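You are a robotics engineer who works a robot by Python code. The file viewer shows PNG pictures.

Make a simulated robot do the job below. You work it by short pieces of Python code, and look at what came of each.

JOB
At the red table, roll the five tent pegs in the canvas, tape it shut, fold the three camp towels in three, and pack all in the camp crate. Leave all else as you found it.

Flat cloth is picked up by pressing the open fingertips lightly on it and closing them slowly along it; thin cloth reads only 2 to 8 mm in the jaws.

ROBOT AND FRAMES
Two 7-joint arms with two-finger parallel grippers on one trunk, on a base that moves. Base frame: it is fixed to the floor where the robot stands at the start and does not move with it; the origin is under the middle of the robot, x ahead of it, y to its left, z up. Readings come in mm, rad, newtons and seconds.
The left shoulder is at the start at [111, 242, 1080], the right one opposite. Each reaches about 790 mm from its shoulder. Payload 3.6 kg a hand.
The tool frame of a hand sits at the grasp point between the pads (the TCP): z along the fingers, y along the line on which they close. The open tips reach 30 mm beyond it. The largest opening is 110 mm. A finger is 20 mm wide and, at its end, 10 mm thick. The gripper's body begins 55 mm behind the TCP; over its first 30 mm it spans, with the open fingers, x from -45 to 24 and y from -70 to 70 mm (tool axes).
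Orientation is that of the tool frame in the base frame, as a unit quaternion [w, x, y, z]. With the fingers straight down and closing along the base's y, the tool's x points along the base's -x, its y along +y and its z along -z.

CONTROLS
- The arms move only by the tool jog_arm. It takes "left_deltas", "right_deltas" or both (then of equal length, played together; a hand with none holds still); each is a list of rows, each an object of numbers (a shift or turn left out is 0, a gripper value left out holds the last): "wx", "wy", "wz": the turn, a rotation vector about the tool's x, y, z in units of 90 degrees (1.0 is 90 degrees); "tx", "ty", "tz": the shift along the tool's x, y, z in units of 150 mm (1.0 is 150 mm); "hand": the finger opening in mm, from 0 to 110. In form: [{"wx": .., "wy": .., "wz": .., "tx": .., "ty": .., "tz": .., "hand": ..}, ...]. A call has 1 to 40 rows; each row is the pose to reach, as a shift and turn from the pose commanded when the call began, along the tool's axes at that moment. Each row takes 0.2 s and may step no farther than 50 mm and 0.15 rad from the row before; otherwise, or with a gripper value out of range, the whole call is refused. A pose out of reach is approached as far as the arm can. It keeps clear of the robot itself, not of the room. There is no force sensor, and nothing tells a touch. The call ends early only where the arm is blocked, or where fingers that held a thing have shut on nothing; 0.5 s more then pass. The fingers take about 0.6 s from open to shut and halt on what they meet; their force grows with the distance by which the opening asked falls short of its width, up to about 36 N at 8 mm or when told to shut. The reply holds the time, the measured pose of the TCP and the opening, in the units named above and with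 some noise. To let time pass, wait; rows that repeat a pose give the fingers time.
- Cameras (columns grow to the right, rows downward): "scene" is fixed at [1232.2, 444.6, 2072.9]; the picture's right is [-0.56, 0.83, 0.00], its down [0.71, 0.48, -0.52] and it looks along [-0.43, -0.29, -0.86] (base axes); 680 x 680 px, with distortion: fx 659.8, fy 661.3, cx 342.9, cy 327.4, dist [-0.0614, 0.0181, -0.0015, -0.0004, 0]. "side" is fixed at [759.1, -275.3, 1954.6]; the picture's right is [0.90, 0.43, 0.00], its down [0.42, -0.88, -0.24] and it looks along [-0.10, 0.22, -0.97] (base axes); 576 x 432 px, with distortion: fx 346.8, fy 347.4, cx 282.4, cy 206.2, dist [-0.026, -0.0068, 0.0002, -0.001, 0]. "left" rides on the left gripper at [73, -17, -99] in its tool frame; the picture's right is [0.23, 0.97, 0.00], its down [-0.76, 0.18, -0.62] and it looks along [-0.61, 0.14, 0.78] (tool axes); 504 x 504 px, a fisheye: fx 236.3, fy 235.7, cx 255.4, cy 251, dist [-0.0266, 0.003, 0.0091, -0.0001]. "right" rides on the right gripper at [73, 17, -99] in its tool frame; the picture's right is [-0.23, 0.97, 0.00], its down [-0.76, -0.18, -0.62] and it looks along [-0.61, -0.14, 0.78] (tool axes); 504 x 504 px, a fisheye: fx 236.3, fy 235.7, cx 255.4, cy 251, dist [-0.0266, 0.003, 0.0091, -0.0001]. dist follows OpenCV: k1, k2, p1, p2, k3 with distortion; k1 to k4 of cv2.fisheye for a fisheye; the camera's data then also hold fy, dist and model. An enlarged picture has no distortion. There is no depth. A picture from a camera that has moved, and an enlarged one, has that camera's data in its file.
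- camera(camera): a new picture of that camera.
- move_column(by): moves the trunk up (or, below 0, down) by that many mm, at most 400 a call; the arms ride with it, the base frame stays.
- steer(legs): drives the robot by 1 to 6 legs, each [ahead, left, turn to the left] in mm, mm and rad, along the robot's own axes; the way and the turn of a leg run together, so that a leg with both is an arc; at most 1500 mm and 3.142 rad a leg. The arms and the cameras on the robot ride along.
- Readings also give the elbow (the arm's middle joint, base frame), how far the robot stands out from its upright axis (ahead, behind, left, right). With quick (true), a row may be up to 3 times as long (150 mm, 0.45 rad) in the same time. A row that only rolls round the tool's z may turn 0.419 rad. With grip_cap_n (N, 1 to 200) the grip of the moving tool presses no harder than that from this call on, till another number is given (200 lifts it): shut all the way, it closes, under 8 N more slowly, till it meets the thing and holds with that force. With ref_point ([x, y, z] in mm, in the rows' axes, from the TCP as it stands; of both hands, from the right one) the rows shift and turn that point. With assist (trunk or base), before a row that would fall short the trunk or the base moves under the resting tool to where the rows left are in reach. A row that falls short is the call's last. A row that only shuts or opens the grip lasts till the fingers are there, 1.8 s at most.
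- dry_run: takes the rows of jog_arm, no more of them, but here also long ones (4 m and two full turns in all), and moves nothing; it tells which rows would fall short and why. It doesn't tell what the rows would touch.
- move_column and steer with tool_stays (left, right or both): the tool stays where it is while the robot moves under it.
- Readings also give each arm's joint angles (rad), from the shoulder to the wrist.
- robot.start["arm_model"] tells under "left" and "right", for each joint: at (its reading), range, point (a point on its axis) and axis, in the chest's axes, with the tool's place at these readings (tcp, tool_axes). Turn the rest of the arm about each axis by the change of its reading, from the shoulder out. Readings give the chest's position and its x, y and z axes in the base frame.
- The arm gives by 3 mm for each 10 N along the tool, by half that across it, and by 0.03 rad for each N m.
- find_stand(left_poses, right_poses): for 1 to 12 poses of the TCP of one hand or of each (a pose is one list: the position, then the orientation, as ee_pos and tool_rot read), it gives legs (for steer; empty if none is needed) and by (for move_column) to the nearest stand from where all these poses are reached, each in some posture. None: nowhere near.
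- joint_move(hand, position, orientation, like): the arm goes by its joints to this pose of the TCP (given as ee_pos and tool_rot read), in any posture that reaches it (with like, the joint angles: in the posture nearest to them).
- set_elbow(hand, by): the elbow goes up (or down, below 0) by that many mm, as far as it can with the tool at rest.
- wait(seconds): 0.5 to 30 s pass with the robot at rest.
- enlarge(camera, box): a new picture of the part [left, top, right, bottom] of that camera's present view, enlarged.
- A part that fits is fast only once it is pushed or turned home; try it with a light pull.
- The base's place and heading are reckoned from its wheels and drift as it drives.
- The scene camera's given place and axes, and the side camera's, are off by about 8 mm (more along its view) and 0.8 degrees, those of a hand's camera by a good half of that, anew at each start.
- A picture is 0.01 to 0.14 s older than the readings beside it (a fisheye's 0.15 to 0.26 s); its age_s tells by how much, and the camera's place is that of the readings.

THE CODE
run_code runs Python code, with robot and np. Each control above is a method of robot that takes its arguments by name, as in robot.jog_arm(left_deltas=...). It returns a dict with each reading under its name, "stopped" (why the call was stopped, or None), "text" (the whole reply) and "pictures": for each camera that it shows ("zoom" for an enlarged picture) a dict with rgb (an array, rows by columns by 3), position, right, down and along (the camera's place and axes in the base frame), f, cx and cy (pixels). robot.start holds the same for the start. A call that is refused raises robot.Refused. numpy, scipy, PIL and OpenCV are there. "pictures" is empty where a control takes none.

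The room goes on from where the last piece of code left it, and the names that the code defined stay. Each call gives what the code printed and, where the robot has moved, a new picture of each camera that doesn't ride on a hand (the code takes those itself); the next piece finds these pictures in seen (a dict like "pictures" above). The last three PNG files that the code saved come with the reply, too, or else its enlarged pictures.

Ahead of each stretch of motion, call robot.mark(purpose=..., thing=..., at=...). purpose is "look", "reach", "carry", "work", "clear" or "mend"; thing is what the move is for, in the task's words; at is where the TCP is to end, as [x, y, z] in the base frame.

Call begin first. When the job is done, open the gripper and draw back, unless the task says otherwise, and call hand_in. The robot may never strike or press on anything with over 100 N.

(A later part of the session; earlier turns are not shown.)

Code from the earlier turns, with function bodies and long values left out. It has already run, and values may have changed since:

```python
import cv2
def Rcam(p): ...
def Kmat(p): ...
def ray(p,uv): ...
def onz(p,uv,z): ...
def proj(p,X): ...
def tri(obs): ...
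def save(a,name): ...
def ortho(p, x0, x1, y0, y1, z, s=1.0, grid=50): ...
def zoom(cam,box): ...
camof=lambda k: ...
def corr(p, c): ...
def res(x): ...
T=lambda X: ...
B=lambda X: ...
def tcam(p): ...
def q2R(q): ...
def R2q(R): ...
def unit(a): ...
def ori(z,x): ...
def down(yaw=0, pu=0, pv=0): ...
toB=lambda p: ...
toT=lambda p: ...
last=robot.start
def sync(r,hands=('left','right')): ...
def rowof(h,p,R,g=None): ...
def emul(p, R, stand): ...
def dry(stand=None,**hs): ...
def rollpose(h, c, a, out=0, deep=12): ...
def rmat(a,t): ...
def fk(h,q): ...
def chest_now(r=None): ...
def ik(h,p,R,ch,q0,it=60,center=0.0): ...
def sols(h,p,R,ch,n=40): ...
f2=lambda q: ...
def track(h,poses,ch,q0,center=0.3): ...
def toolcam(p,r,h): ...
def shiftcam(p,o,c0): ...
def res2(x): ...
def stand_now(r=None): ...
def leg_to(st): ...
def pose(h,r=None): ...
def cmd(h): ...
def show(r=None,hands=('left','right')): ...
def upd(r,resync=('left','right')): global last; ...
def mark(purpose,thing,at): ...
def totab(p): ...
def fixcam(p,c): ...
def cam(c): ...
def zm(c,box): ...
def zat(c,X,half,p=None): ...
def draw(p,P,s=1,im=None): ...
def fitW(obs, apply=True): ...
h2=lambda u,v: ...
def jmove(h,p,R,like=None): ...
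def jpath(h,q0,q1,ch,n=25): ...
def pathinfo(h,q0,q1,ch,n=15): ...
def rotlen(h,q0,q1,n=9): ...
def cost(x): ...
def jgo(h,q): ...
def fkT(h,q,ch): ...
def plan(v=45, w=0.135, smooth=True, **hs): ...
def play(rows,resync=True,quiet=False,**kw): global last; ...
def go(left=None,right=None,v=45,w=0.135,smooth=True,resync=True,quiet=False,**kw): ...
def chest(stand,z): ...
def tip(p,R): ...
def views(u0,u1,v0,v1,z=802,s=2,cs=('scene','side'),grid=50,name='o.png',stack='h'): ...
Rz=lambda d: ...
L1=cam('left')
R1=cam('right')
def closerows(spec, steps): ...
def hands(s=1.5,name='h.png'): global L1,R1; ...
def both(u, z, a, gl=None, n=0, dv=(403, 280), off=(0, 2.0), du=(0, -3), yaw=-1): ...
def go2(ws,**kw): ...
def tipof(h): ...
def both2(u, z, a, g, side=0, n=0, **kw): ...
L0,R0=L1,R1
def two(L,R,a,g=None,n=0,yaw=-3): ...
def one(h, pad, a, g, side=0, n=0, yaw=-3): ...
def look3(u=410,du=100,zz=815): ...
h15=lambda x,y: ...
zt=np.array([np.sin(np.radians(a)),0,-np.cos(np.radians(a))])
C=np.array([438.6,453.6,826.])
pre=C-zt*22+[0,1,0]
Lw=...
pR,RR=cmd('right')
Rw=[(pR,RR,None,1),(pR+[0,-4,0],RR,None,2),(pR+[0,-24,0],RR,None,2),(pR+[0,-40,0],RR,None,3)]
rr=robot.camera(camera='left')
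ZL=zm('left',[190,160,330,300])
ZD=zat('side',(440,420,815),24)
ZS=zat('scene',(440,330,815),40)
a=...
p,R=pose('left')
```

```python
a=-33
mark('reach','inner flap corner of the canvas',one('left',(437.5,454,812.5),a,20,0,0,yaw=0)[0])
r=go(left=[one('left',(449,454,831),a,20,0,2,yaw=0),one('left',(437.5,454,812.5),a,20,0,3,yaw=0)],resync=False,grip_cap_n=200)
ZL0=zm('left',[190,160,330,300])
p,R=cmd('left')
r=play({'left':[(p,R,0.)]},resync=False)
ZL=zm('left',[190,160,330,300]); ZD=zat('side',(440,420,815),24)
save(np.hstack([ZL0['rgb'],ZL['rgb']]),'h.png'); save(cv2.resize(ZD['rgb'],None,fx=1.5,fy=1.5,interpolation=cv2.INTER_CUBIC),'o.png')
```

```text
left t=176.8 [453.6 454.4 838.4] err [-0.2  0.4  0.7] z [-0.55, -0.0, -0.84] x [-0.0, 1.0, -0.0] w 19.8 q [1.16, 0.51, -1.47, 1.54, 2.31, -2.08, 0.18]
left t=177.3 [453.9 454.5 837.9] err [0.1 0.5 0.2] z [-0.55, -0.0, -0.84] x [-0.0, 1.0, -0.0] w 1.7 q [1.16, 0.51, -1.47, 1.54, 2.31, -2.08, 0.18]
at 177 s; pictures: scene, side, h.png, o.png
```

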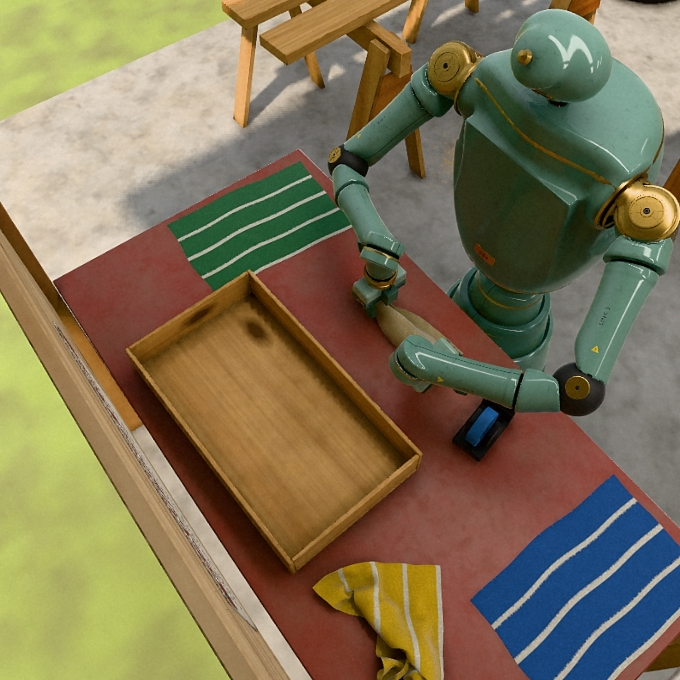

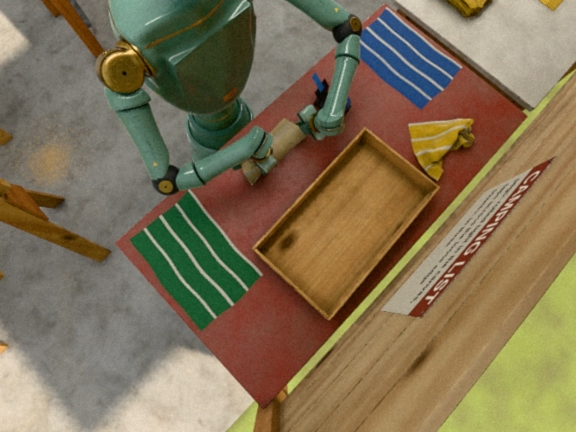

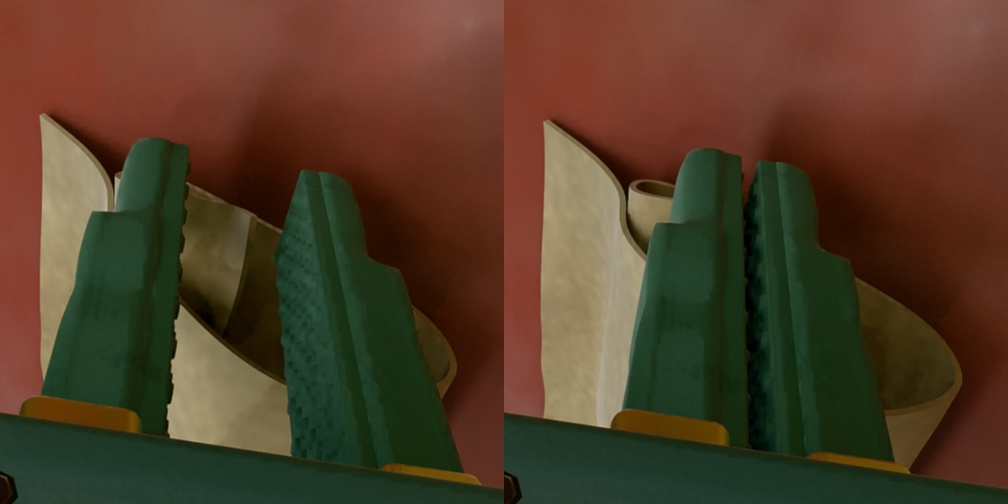

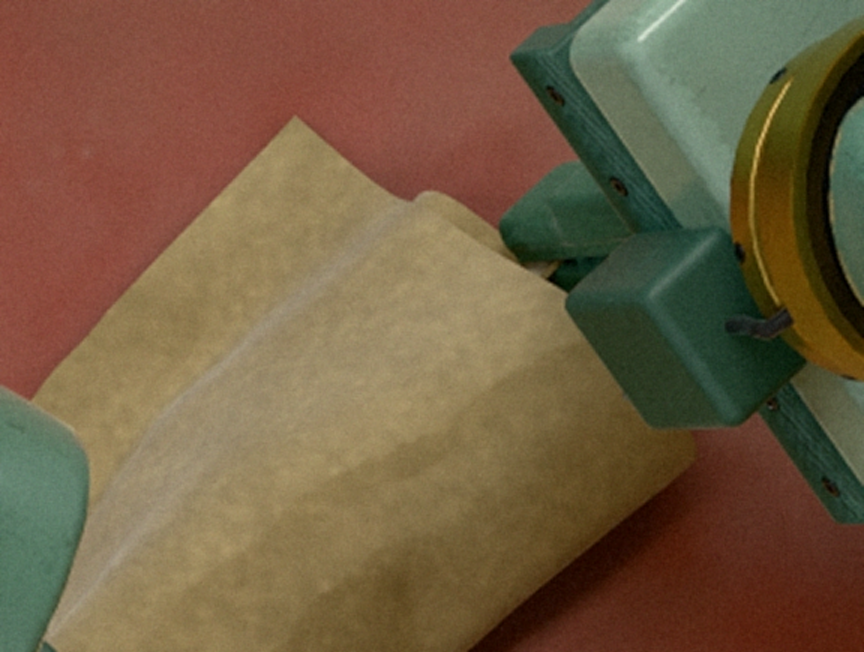

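```python
ZD0=ZD
mark('work','canvas: pull the inner flap tight over the pegs',one('left',(468,454,826),-33,0,0,0,yaw=0)[0])
r=go(left=[one('left',(449,455,824),-33,0,0,2,yaw=0),one('left',(468,454,826),-33,0,0,3,yaw=0)],resync=False)
ZL=zm('left',[160,140,340,320]); ZD=zat('side',(440,370,815),34)
save(cv2.resize(ZL['rgb'],None,fx=1.5,fy=1.5,interpolation=cv2.INTER_CUBIC),'h.png'); save(cv2.resize(ZD['rgb'],None,fx=1.5,fy=1.5,interpolation=cv2.INTER_CUBIC),'o.png')
save(np.hstack([ortho(ZD0,340,520,300,480,805,3,20),ortho(ZD,340,520,300,480,805,3,20)]),'z.png')
```

```text
left t=178.8 [484.  454.  851.6] err [-0.3  0.   0.4] z [-0.55, -0.0, -0.84] x [0.0, 1.0, -0.0] w 1.7 q [1.22, 0.46, -1.47, 1.43, 2.38, -2.13, 0.14]
at 179 s; pictures: scene, side, h.png, o.png, z.png
```

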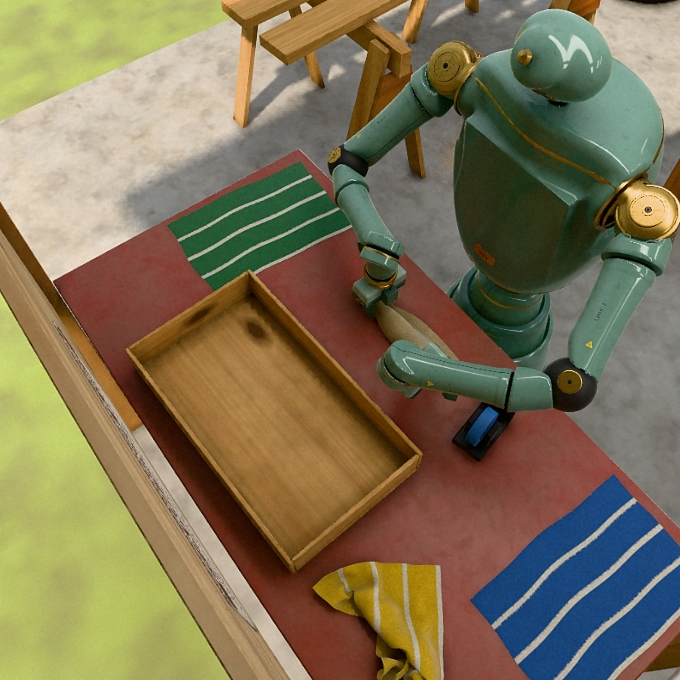

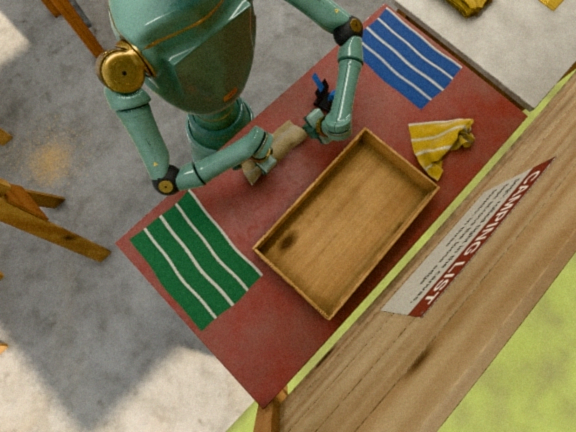

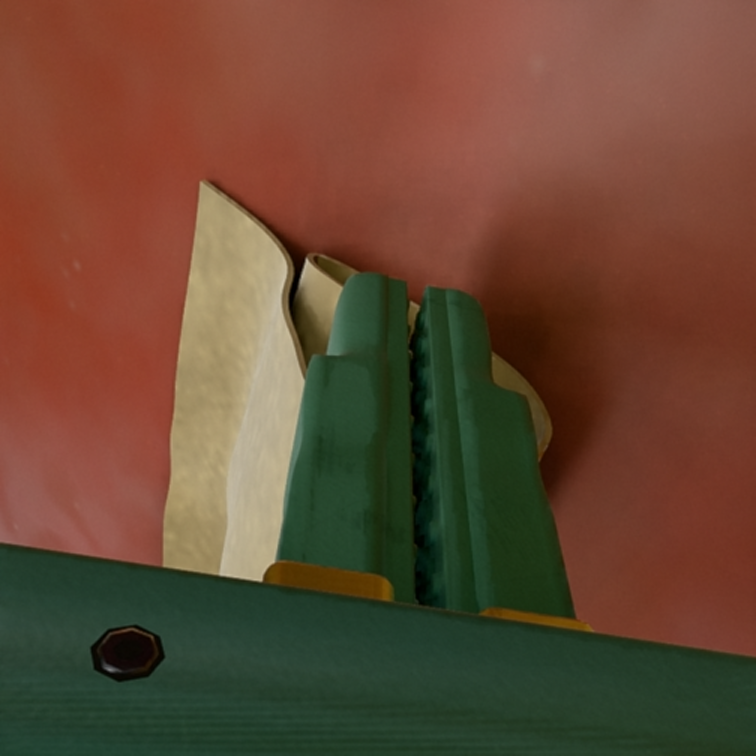

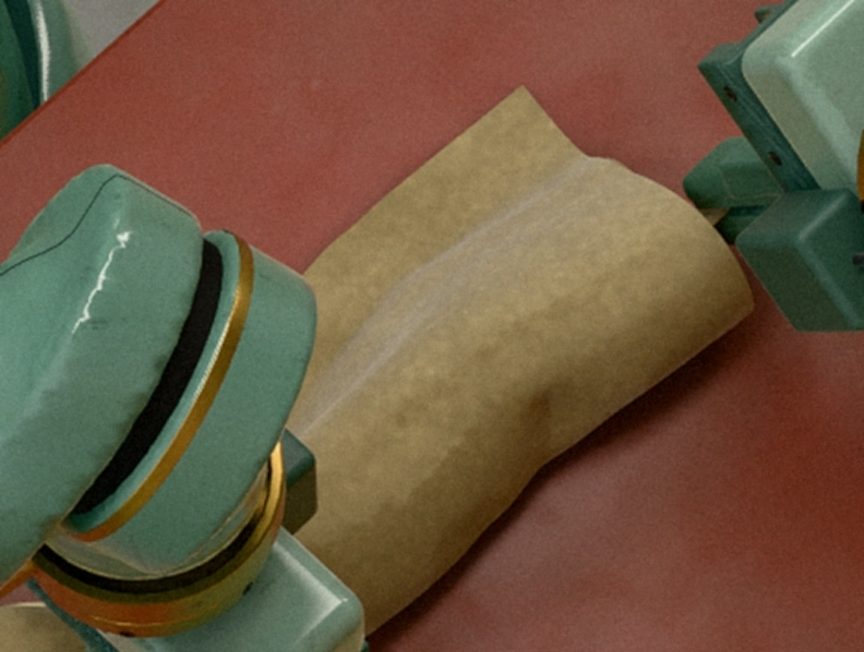

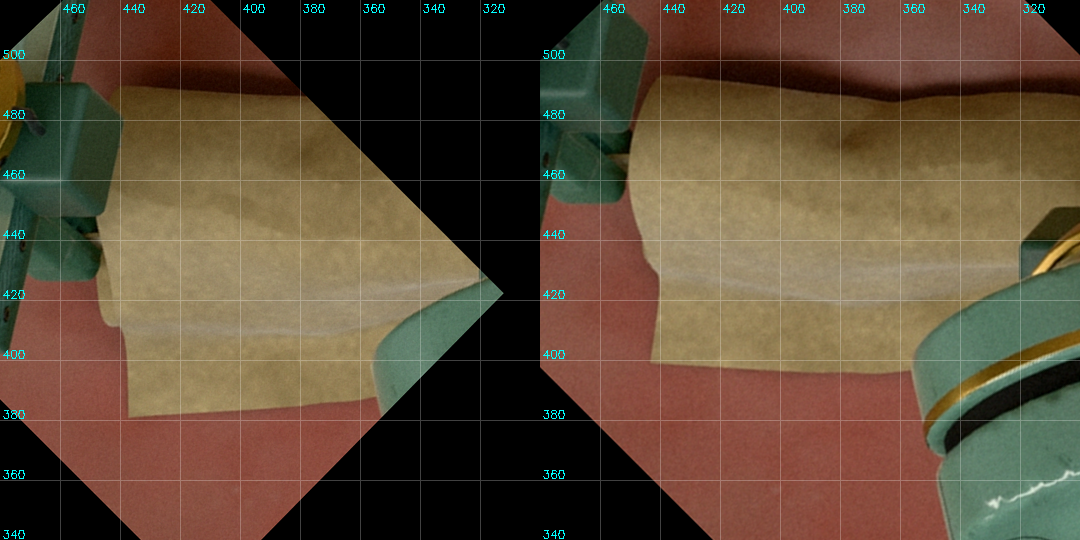

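```python
ZD0=ZD
mark('work','canvas: pull the inner flap tight over the pegs',one('left',(488,453,812),-33,0,0,0,yaw=0)[0])
r=go(left=[one('left',(482,454,823),-33,0,0,2,yaw=0),one('left',(489,453,811),-33,0,0,2,yaw=0)],resync=False)
ZL=zm('left',[160,140,340,320]); ZD=zat('side',(440,370,815),34)
save(cv2.resize(ZL['rgb'],None,fx=1.5,fy=1.5,interpolation=cv2.INTER_CUBIC),'h.png'); save(cv2.resize(ZD['rgb'],None,fx=1.5,fy=1.5,interpolation=cv2.INTER_CUBIC),'o.png')
save(np.hstack([ortho(ZD0,340,520,300,480,805,3,20),ortho(ZD,340,520,300,480,805,3,20)]),'z.png')
```

```text
left t=180.2 [505.2 453.1 836.9] err [-0.2  0.1  0.7] z [-0.55, -0.0, -0.84] x [0.0, 1.0, -0.0] w 1.7 q [1.21, 0.4, -1.46, 1.27, 2.35, -2.15, 0.06]
at 180 s; pictures: scene, side, h.png, o.png, z.png
```

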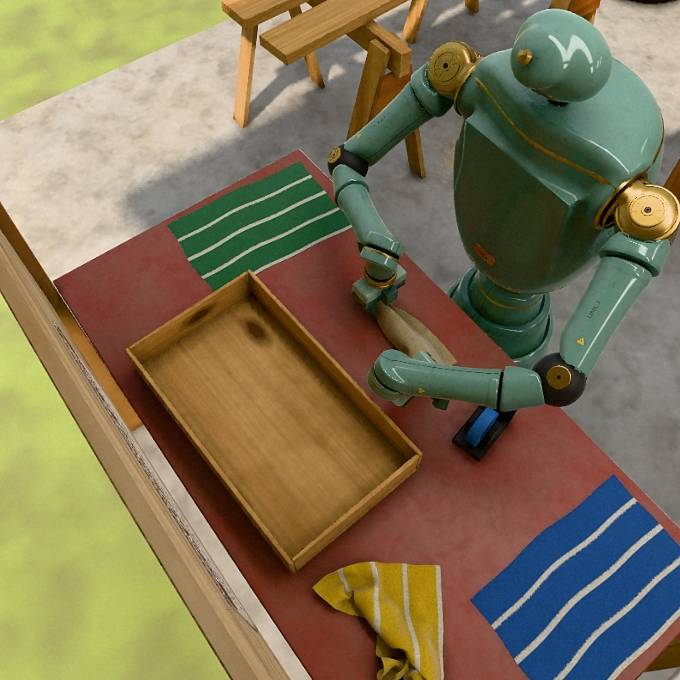

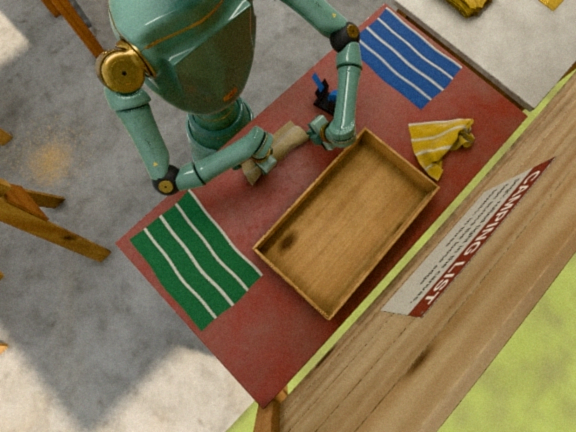

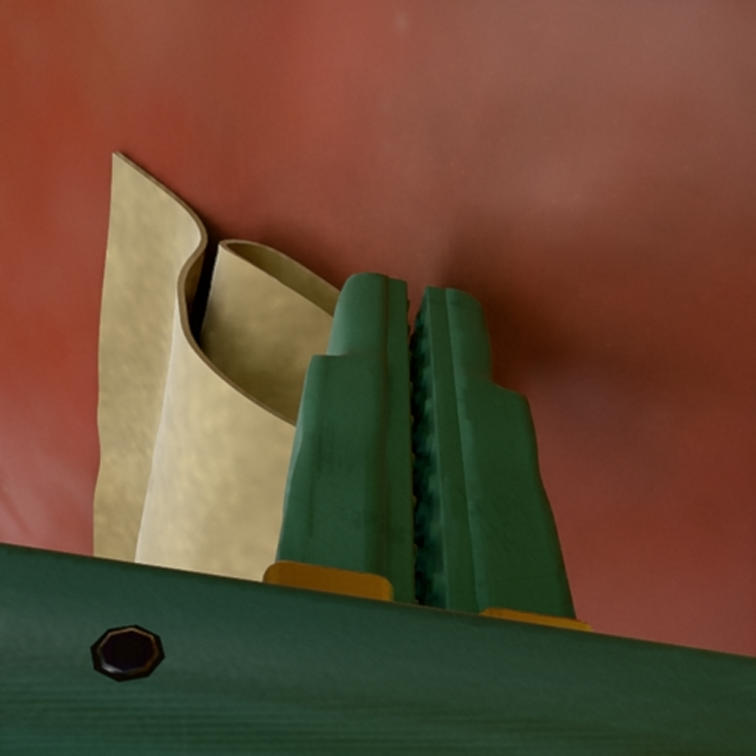

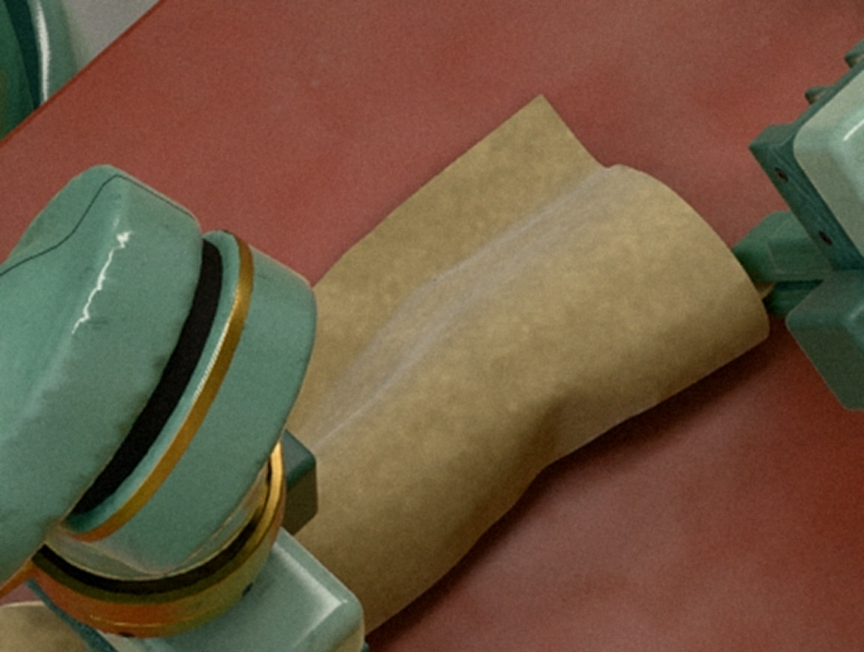

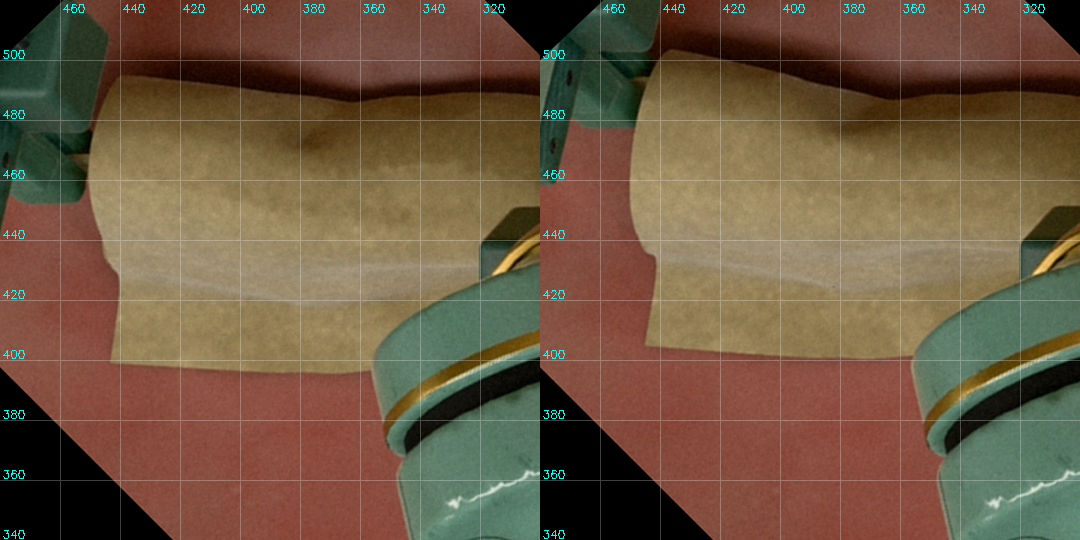

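```python
mark('work','canvas: draw the outer layer tight',one('left',(385,392,798.3),7,104,-1,0,yaw=0)[0])
p,R=cmd('left')
r=play({'left':[(p,R,16.)]},resync=False,quiet=True)
r=go(left=[one('left',(493,466,818),-33,18,0,1,yaw=0),one('left',(488,464,852),-22,40,0,2,yaw=0),one('left',(466,410,856),0,84,0,2,yaw=0),one('left',(419,392,825),7,86,-1,2,yaw=0),one('left',(419,392,798.3),7,86,-1,3,yaw=0)],resync=False)
ZD0=zat('side',(440,370,815),34); ZL0=cam('left')
r=go(left=[one('left',(385,392,798.3),7,104,-1,6,yaw=0)],resync=False)
hands()
ZD=zat('side',(440,370,815),34)
save(np.hstack([ortho(ZL0,340,520,330,480,812,3,20),ortho(L1,340,520,330,480,812,3,20),ortho(R1,340,520,160,310,812,3,20)]),'o.png')
save(np.hstack([zat('scene',(440,380,815),45)['rgb'],cv2.resize(ZD['rgb'],None,fx=680/ZD['rgb'].shape[0],fy=680/ZD['rgb'].shape[0])]),'z.png')
```

```text
left t=183.5 [458.1 392.  834.9] err [ 0.1 -0.   1.6] z [0.12, -0.0, -0.99] x [0.0, 1.0, -0.0] w 85.8 q [1.08, 0.47, -1.51, 1.97, 1.47, -1.9, 0.52]
left t=185.2 [433.6 391.6 836.4] err [ 0.6 -0.4  2. ] z [0.12, -0.01, -0.99] x [-0.01, 1.0, -0.01] w 103.3 q [1.07, 0.48, -1.54, 2.05, 1.46, -1.93, 0.62]
at 185 s; pictures: scene, side, h.png, o.png, z.png
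```

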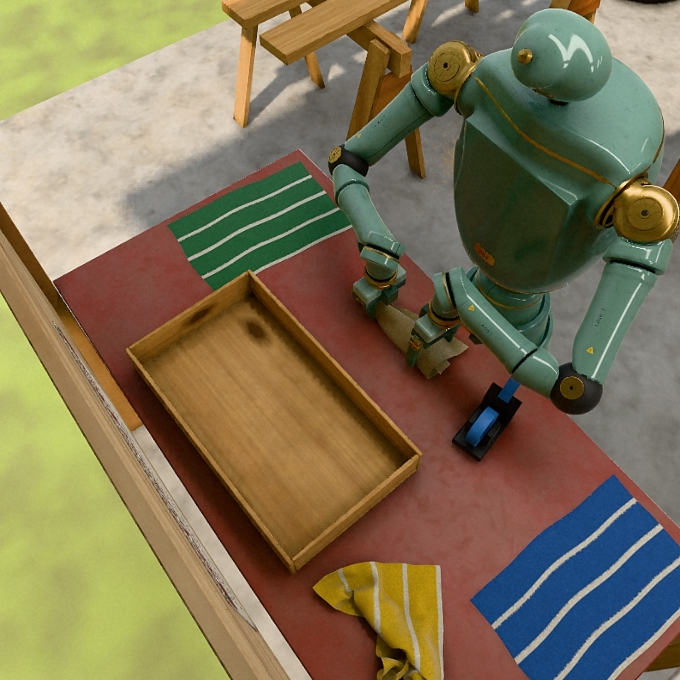

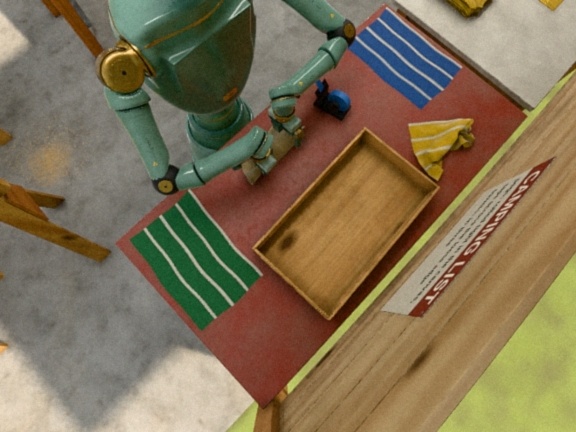

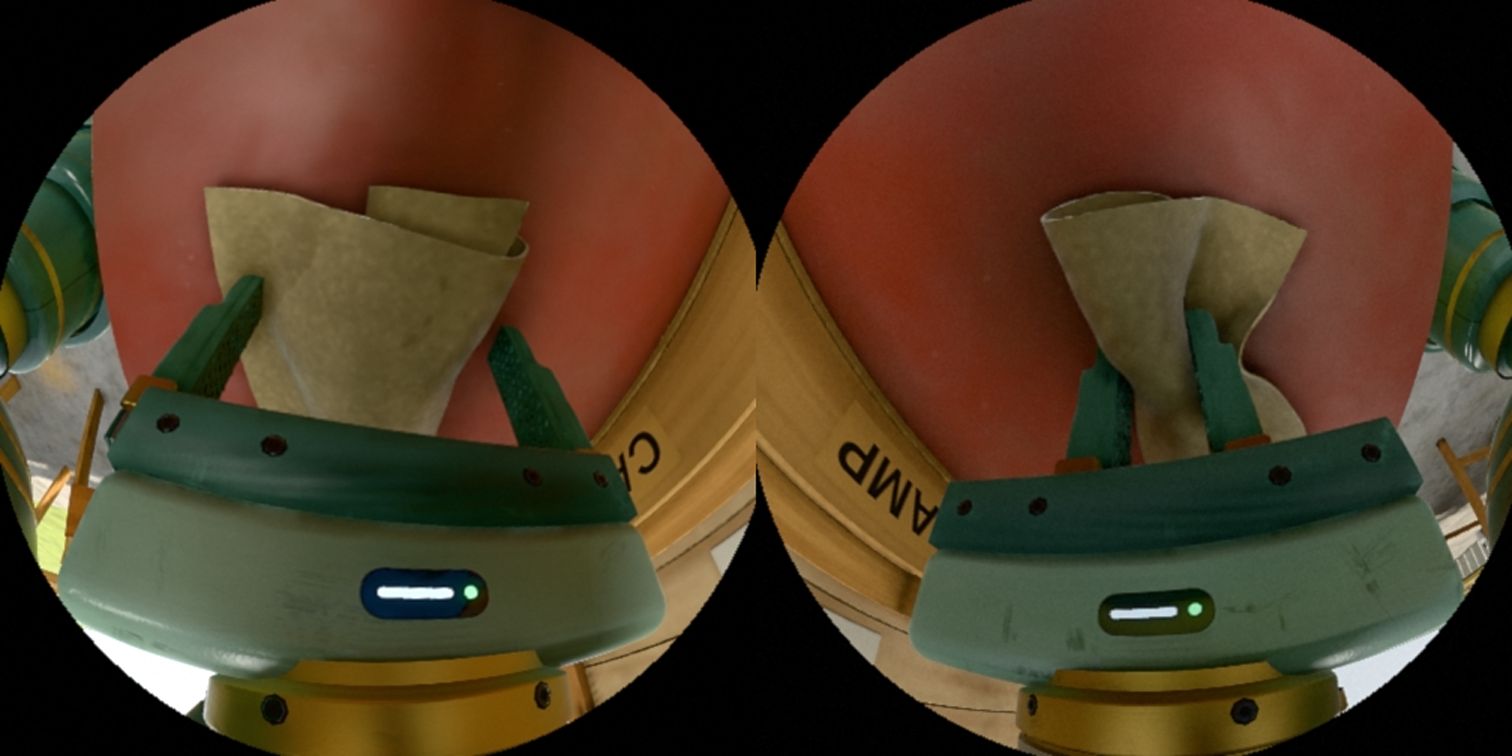

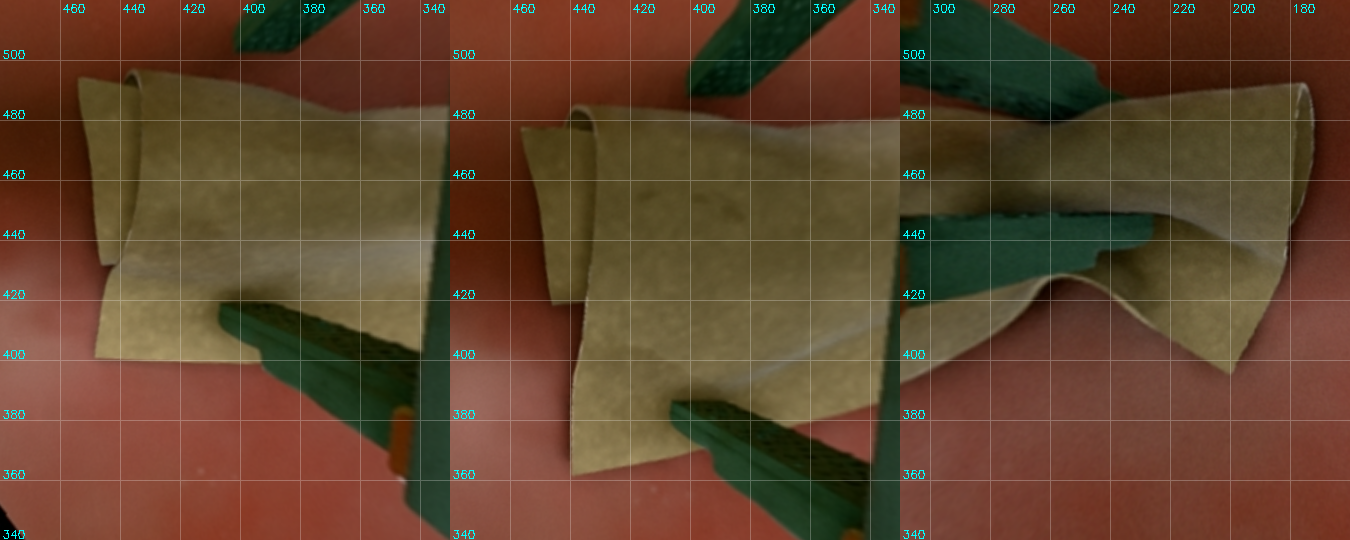

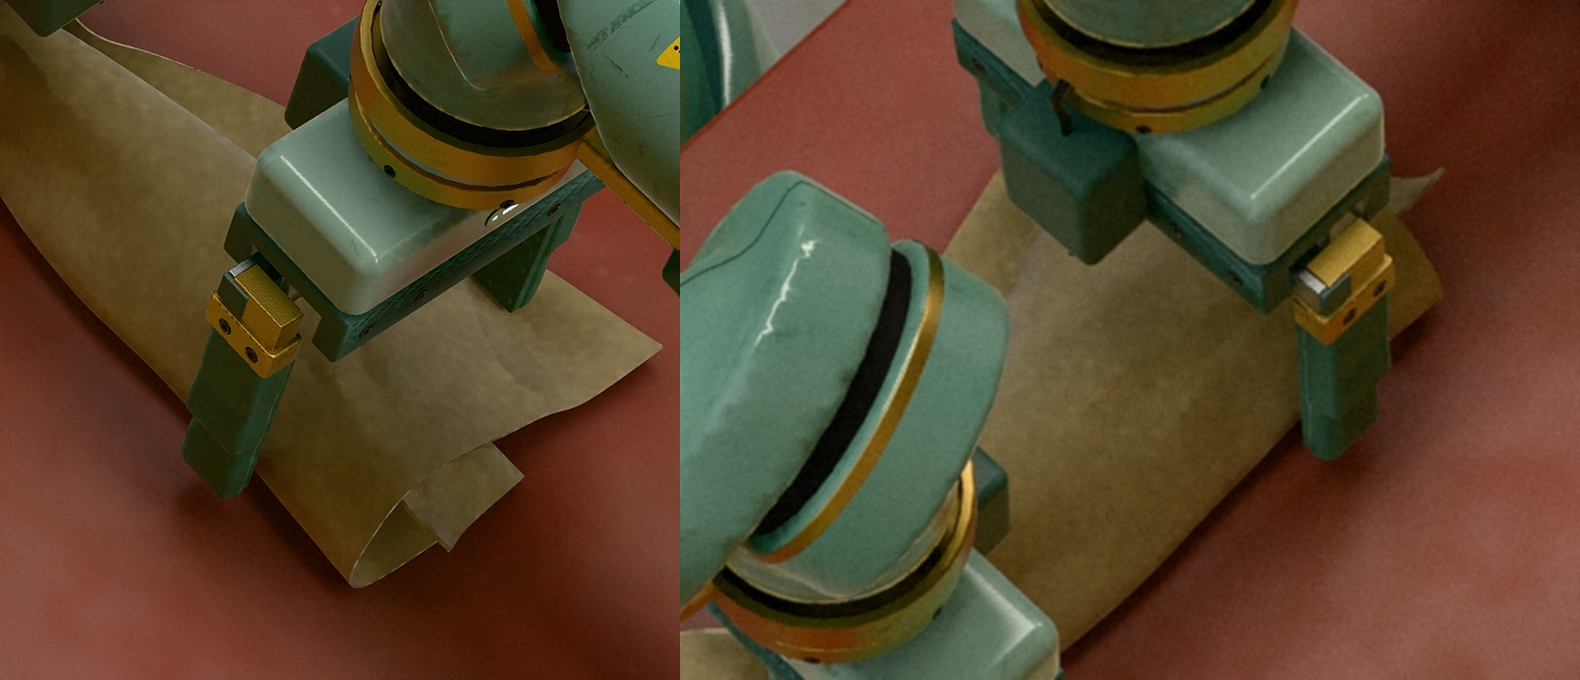

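```python
def orb(h,c,a,g=None,n=0,depth=17):
    # hand straddling the roll's centre c, tips `depth` past it
    R=down(-90 if h=='left' else 90,a); return (tip(np.array(c,float)+R.apply([0,0,depth]),R),R,g,n)
for aa in ([0,-25,-50],[0,20,45]):
    print(dry(left=[orb('left',(462,351,846),a) for a in aa],right=[orb('right',(462,238,846),a) for a in aa])['text'][:500])
mark('reach','canvas roll: clamp the pegs at the left',[462,351,834])
r=go(left=[one('left',(387,392,814),7,104,-1,1,yaw=0),one('left',(450,372,842),0,66,0,2,yaw=0),one('left',(456,352,838),0,56,0,1,yaw=0),one('left',(456,352,804),0,56,0,4,yaw=0)],resync=False)
r=go(left=[one('left',(462,352,804),0,22,0,5,yaw=0),one('left',(462,352,804),0,22,0,3,yaw=0)],resync=False,grip_cap_n=16)
hands()
save(np.hstack([ortho(L1,340,520,330,480,812,3,20),ortho(R1,340,520,160,310,812,3,20)]),'o.png')
ZD=zat('side',(440,310,815),44)
save(np.hstack([zat('scene',(440,330,815),55)['rgb'],cv2.resize(ZD['rgb'],None,fx=680/ZD['rgb'].shape[0],fy=680/ZD['rgb'].shape[0])]),'z.png')
```

```text
every row is in reach
every row is in reach
left t=187.3 [456.  352.8 834.4] err [-0.   0.8  0.4] z [0.0, -0.0, -1.0] x [0.0, 1.0, -0.0] w 56.4 q [1.1, 0.34, -1.49, 1.82, 1.62, -1.93, 0.52]
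left t=189.5 [462.  352.1 835.1] err [-0.   0.1  1.1] z [0.0, 0.0, -1.0] x [-0.0, 1.0, 0.0] w 26.7 q [1.11, 0.33, -1.49, 1.8, 1.62, -1.93, 0.5]
at 190 s; pictures: scene, side, h.png, o.png, z.png
```

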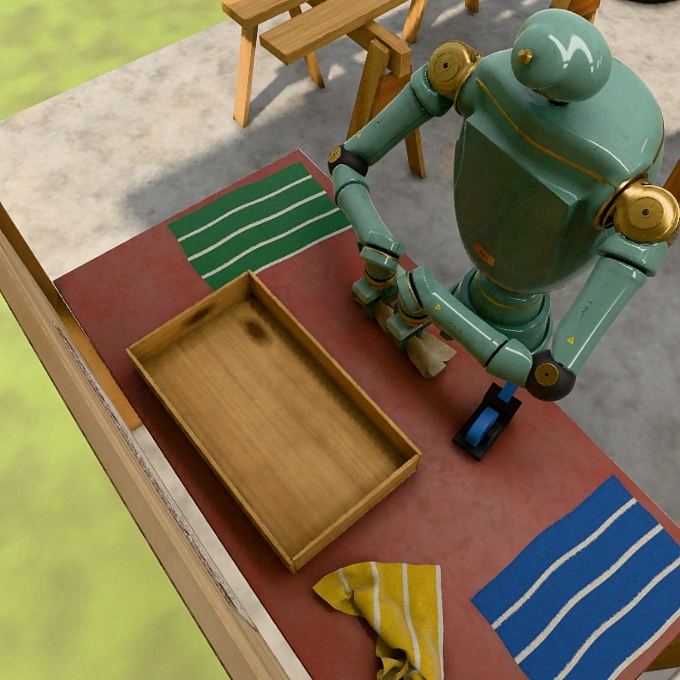

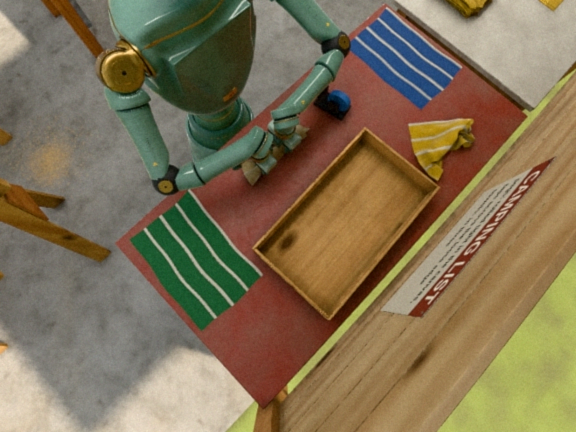

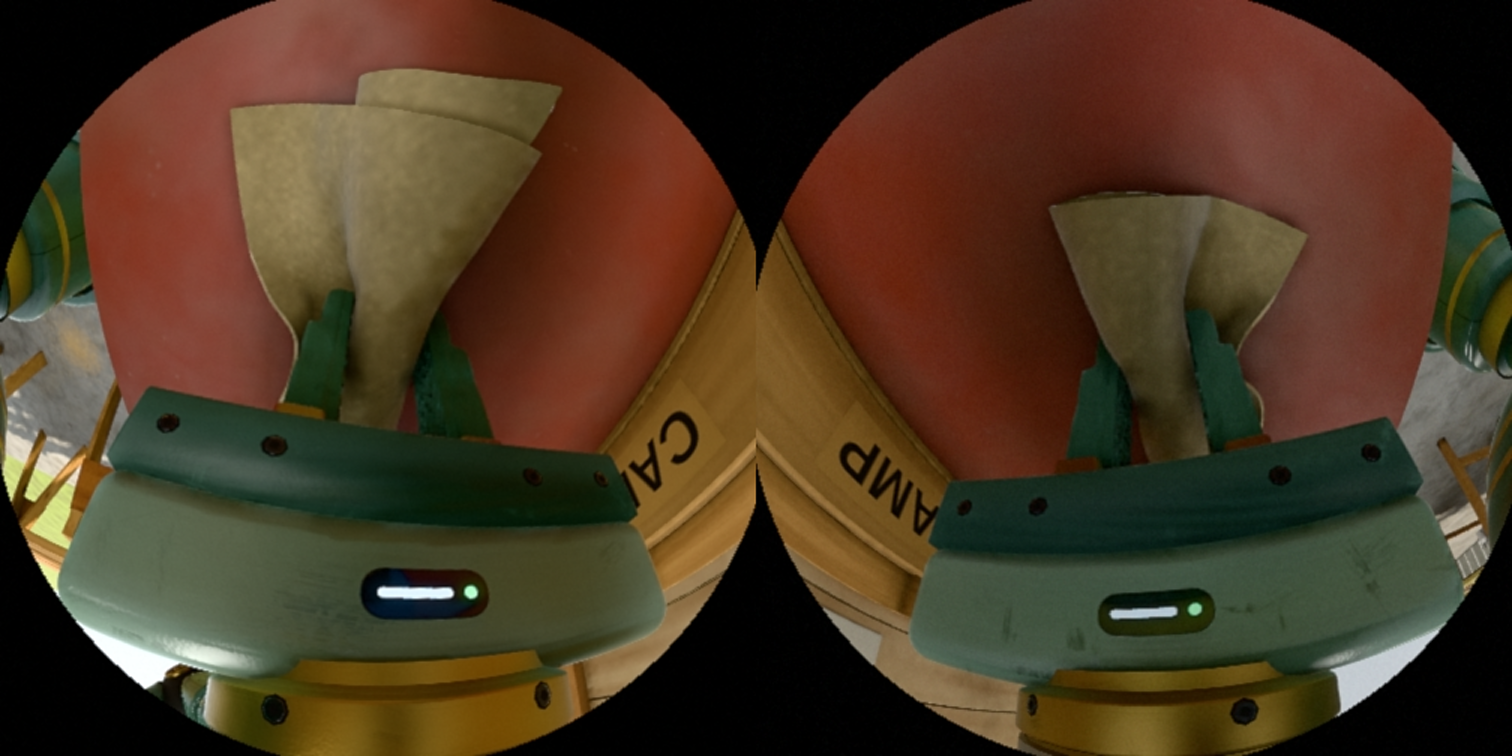

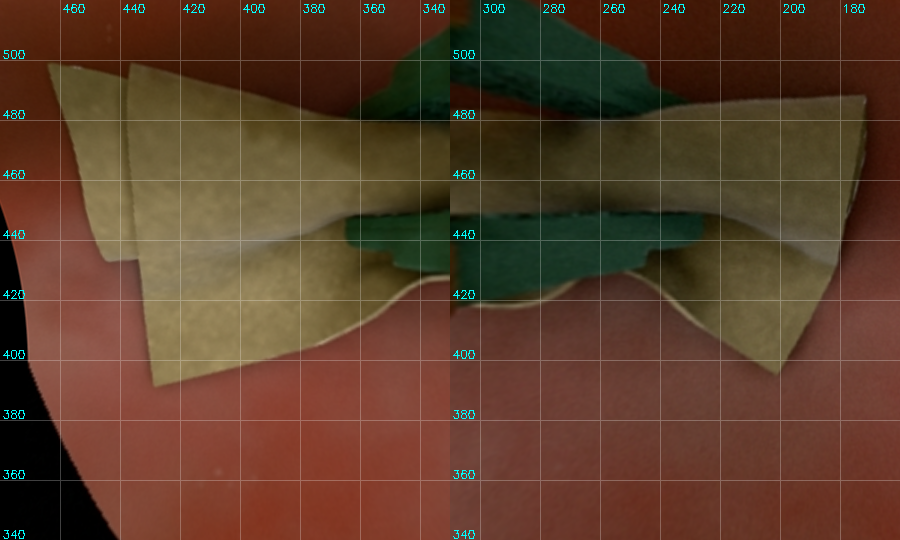

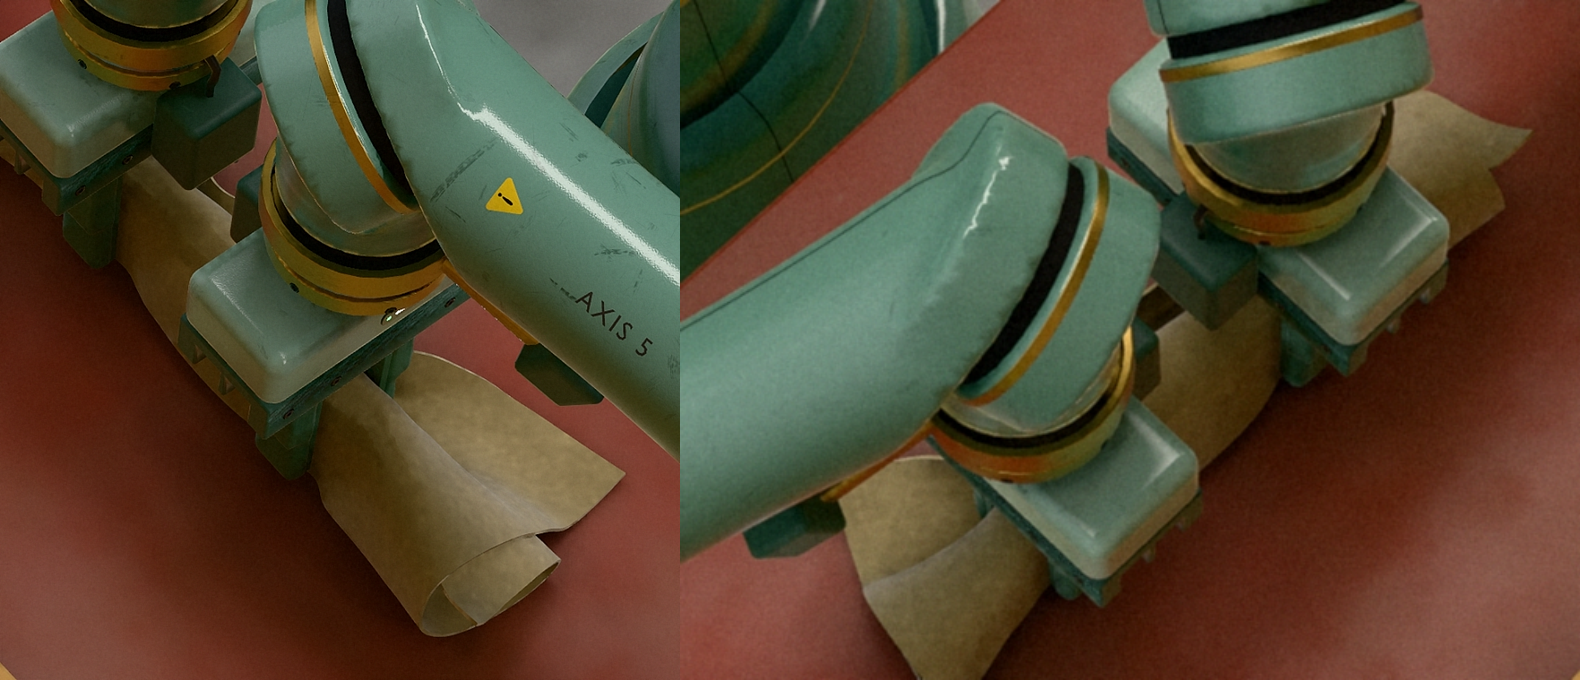

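```python
VL,VR,UC,ZC=352,238,462,846
def orb2(a,z=ZC,g=None,n=0,u=UC): return orb('left',(u,VL,z),a,g,n),orb('right',(u+1,VR,z+3.5),a,g,n)
def lookroll():
    hands()
    ZD=zat('side',(455,310,835),44); ZS=zat('scene',(455,320,835),58)
    save(np.hstack([ZS['rgb'],cv2.resize(ZD['rgb'],None,fx=680/ZD['rgb'].shape[0],fy=680/ZD['rgb'].shape[0])]),'z.png')
mark('work','canvas roll: wind the tail on',orb2(-50)[0][0])
r=go2([orb2(-8,830,n=1),orb2(-22,839),orb2(-36,844),orb2(-50,846)],resync=False,w=0.11)
lookroll()
```

```text
left t=191.8 [472.1 352.1 854. ] err [ 0.1  0.1 -0.4] z [-0.77, 0.0, -0.64] x [-0.0, 1.0, 0.01] w 24.8 q [1.24, 0.07, -1.55, 0.93, 2.75, -2.34, 0.22]
right t=191.8 [473.1 238.3 858. ] err [0.2 0.3 0.1] z [-0.76, -0.0, -0.65] x [0.0, -1.0, 0.0] w 24.1 q [1.18, 0.2, -1.41, 1.06, 2.75, -2.51, 0.34]
at 192 s; pictures: scene, side, h.png, z.png
```

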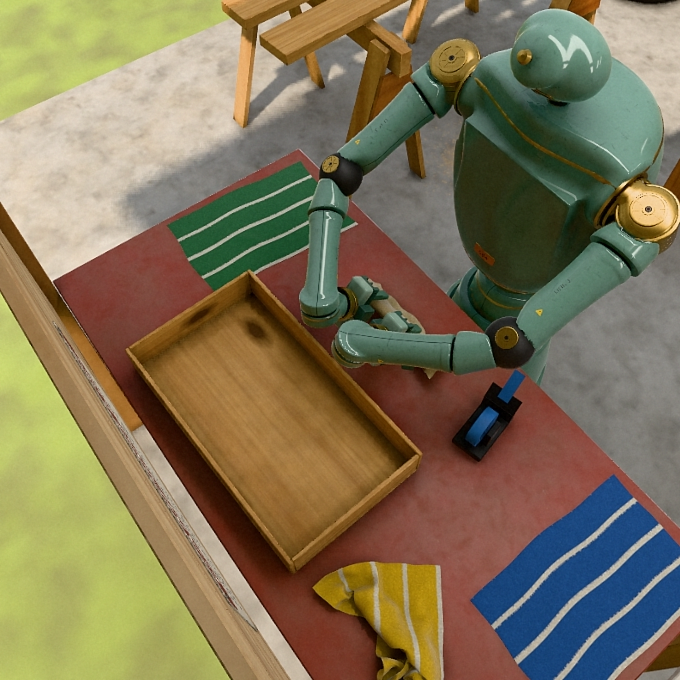

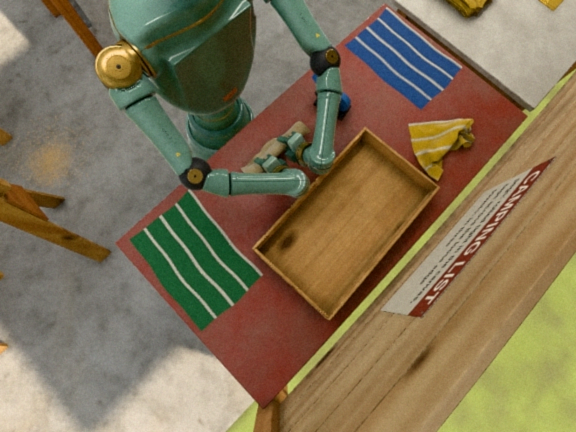

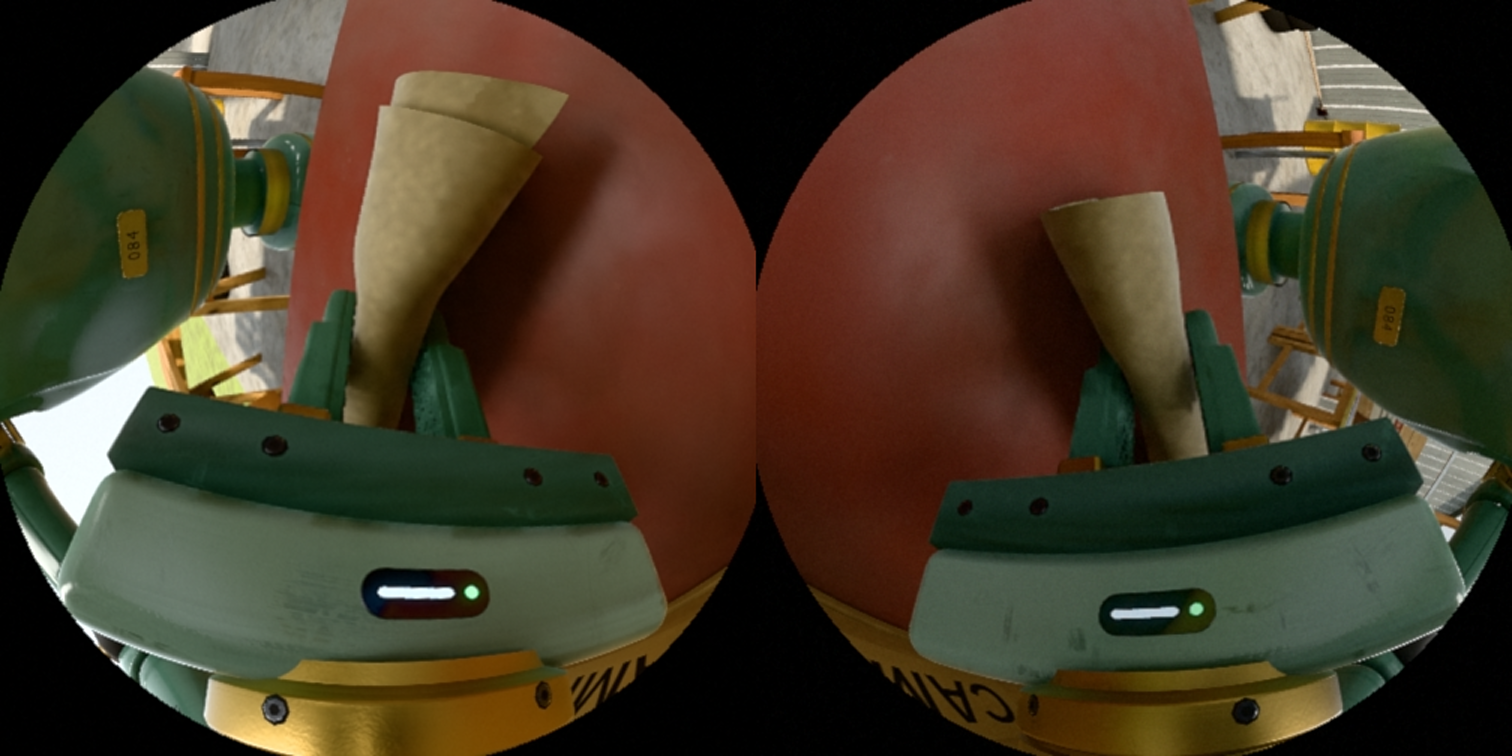

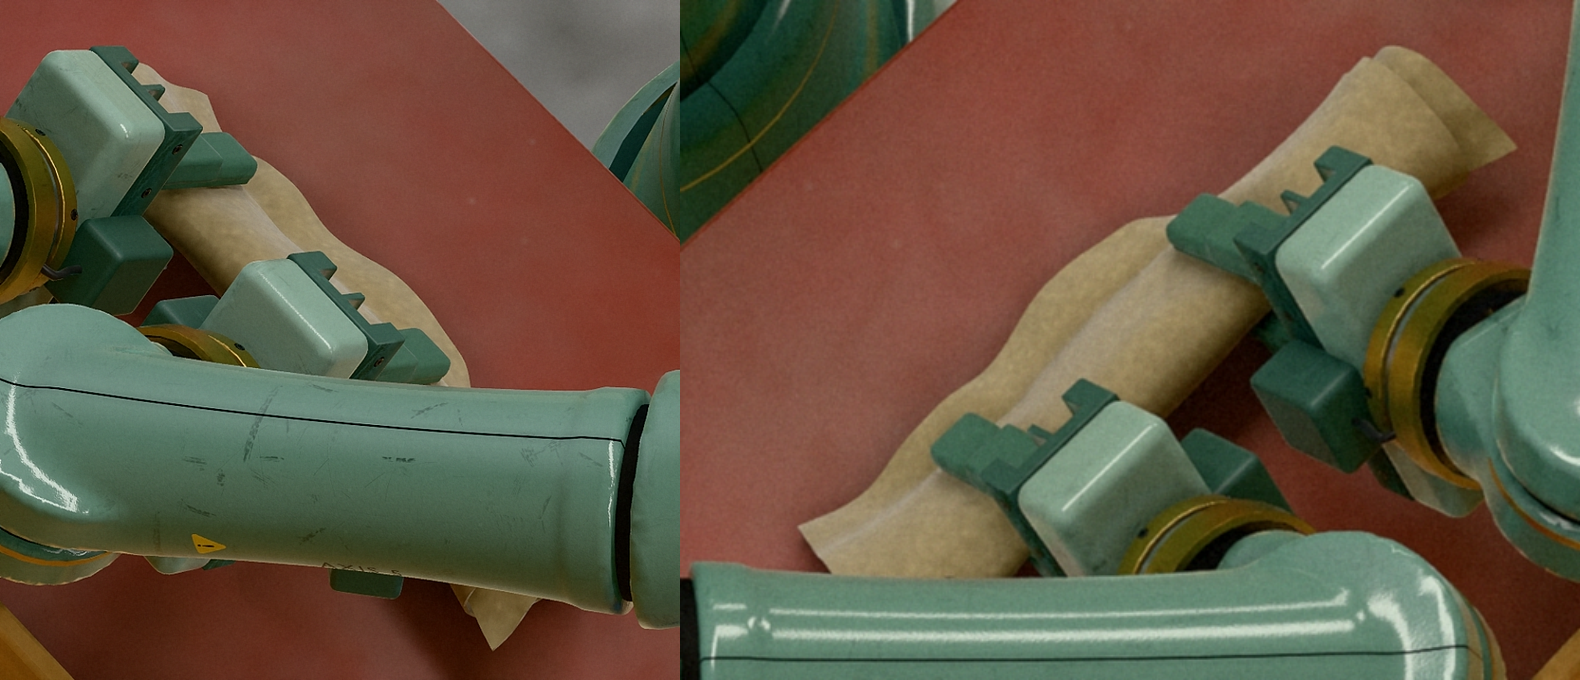

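```python
CL=np.array([466,VL,849.]); CR=np.array([467,VR,852.5])
mark('work','canvas roll: grip anew to wind on',orb('right',CR,42,depth=24)[0])
ws=[orb('right',CR,-48,56,2,23)]+[orb('right',CR,a,60,0,24) for a in(-30,-12,6,24,42)]
print(dry(right=ws)['text'][:300])
r=go(right=ws,resync=False,w=0.13)
R0=cam('right')
r=go(right=[orb('right',CR,42,22,7,24)],resync=False,grip_cap_n=14,smooth=False)
lookroll(); save(cv2.resize(R0['rgb'],None,fx=1.5,fy=1.5),'o.png')
```

```text
every row is in reach
time: 192.7
left_ee_pos: [559.3, 177.7, 854.5]
left_tool_rot: [-0.345, 0.737, 0.528, -0.243]
left_width: 21.8
left_joint angles: [1.236, 0.066, -1.546, 0.929, 2.747, -2.34, 0.22]
left_elbow: [584.1, 381.8, 1066.1]
right_ee_pos: [522.0, 70.1, 857.0]
right_tool_rot: [-0.235, -0.533, 0.743, 0.33]
right_width: 54.1
right_joint angles: [1.161, 0.22, -1.388, 1.11, 2.698, -2.484, 0.335]
right_elbow: [402.1, -100.1, 1051.2]
right joints allow a turn about the tool's z of: [3.142, -3.665]
trunk travel left (down, up): [-321.0, 442.0]
robot x, y, heading: [176.3, 276.9, -0.34]
stands out: [580.0, 310.0, 300.0, 360.0]
chest position: [223.4, 261.6, 1208.3]
chest axes: [[0.9348, -0.3307, -0.1293], [0.3335, 0.9427, 0.0002], [0.1219, -0.0433, 0.9916]]
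stopped in row 3 (left hand): the held thing left the tool; the commanded pose is now the measured one
STOPPED: stopped in row 3 (left hand): the held thing left the tool; the commanded pose is now the measured one
right t=192.7 [471.7 237.8 857. ] err [ 8.7 -0.2  0. ] z [-0.74, -0.0, -0.67] x [0.0, -1.0, -0.0] w 54.1 q [1.16, 0.22, -1.39, 1.11, 2.7, -2.48, 0.34]
Traceback (most recent call last):
  File "code97", line 5, in <module>
    r=go(right=ws,resync=False,w=0.13)
  File "code26", line 50, in go
    return play(plan(v,w,smooth,left=left,right=right),resync,quiet,**kw)
  File "code26", line 45, in play
    print(r['text'][:900]); show(r,tuple(rows)); sync(r,tuple(rows)); raise RuntimeError('ended early: %s'%r.get('stopped'))
                                                                      ^^^^^^^^^^^^^^^^^^^^^^^^^^^^^^^^^^^^^^^^^^^^^^^^^^^^^^
RuntimeError: ended early: stopped in row 3 (left hand): the held thing left the tool; the commanded pose is now the measured one
at 193 s; pictures: scene, side
```

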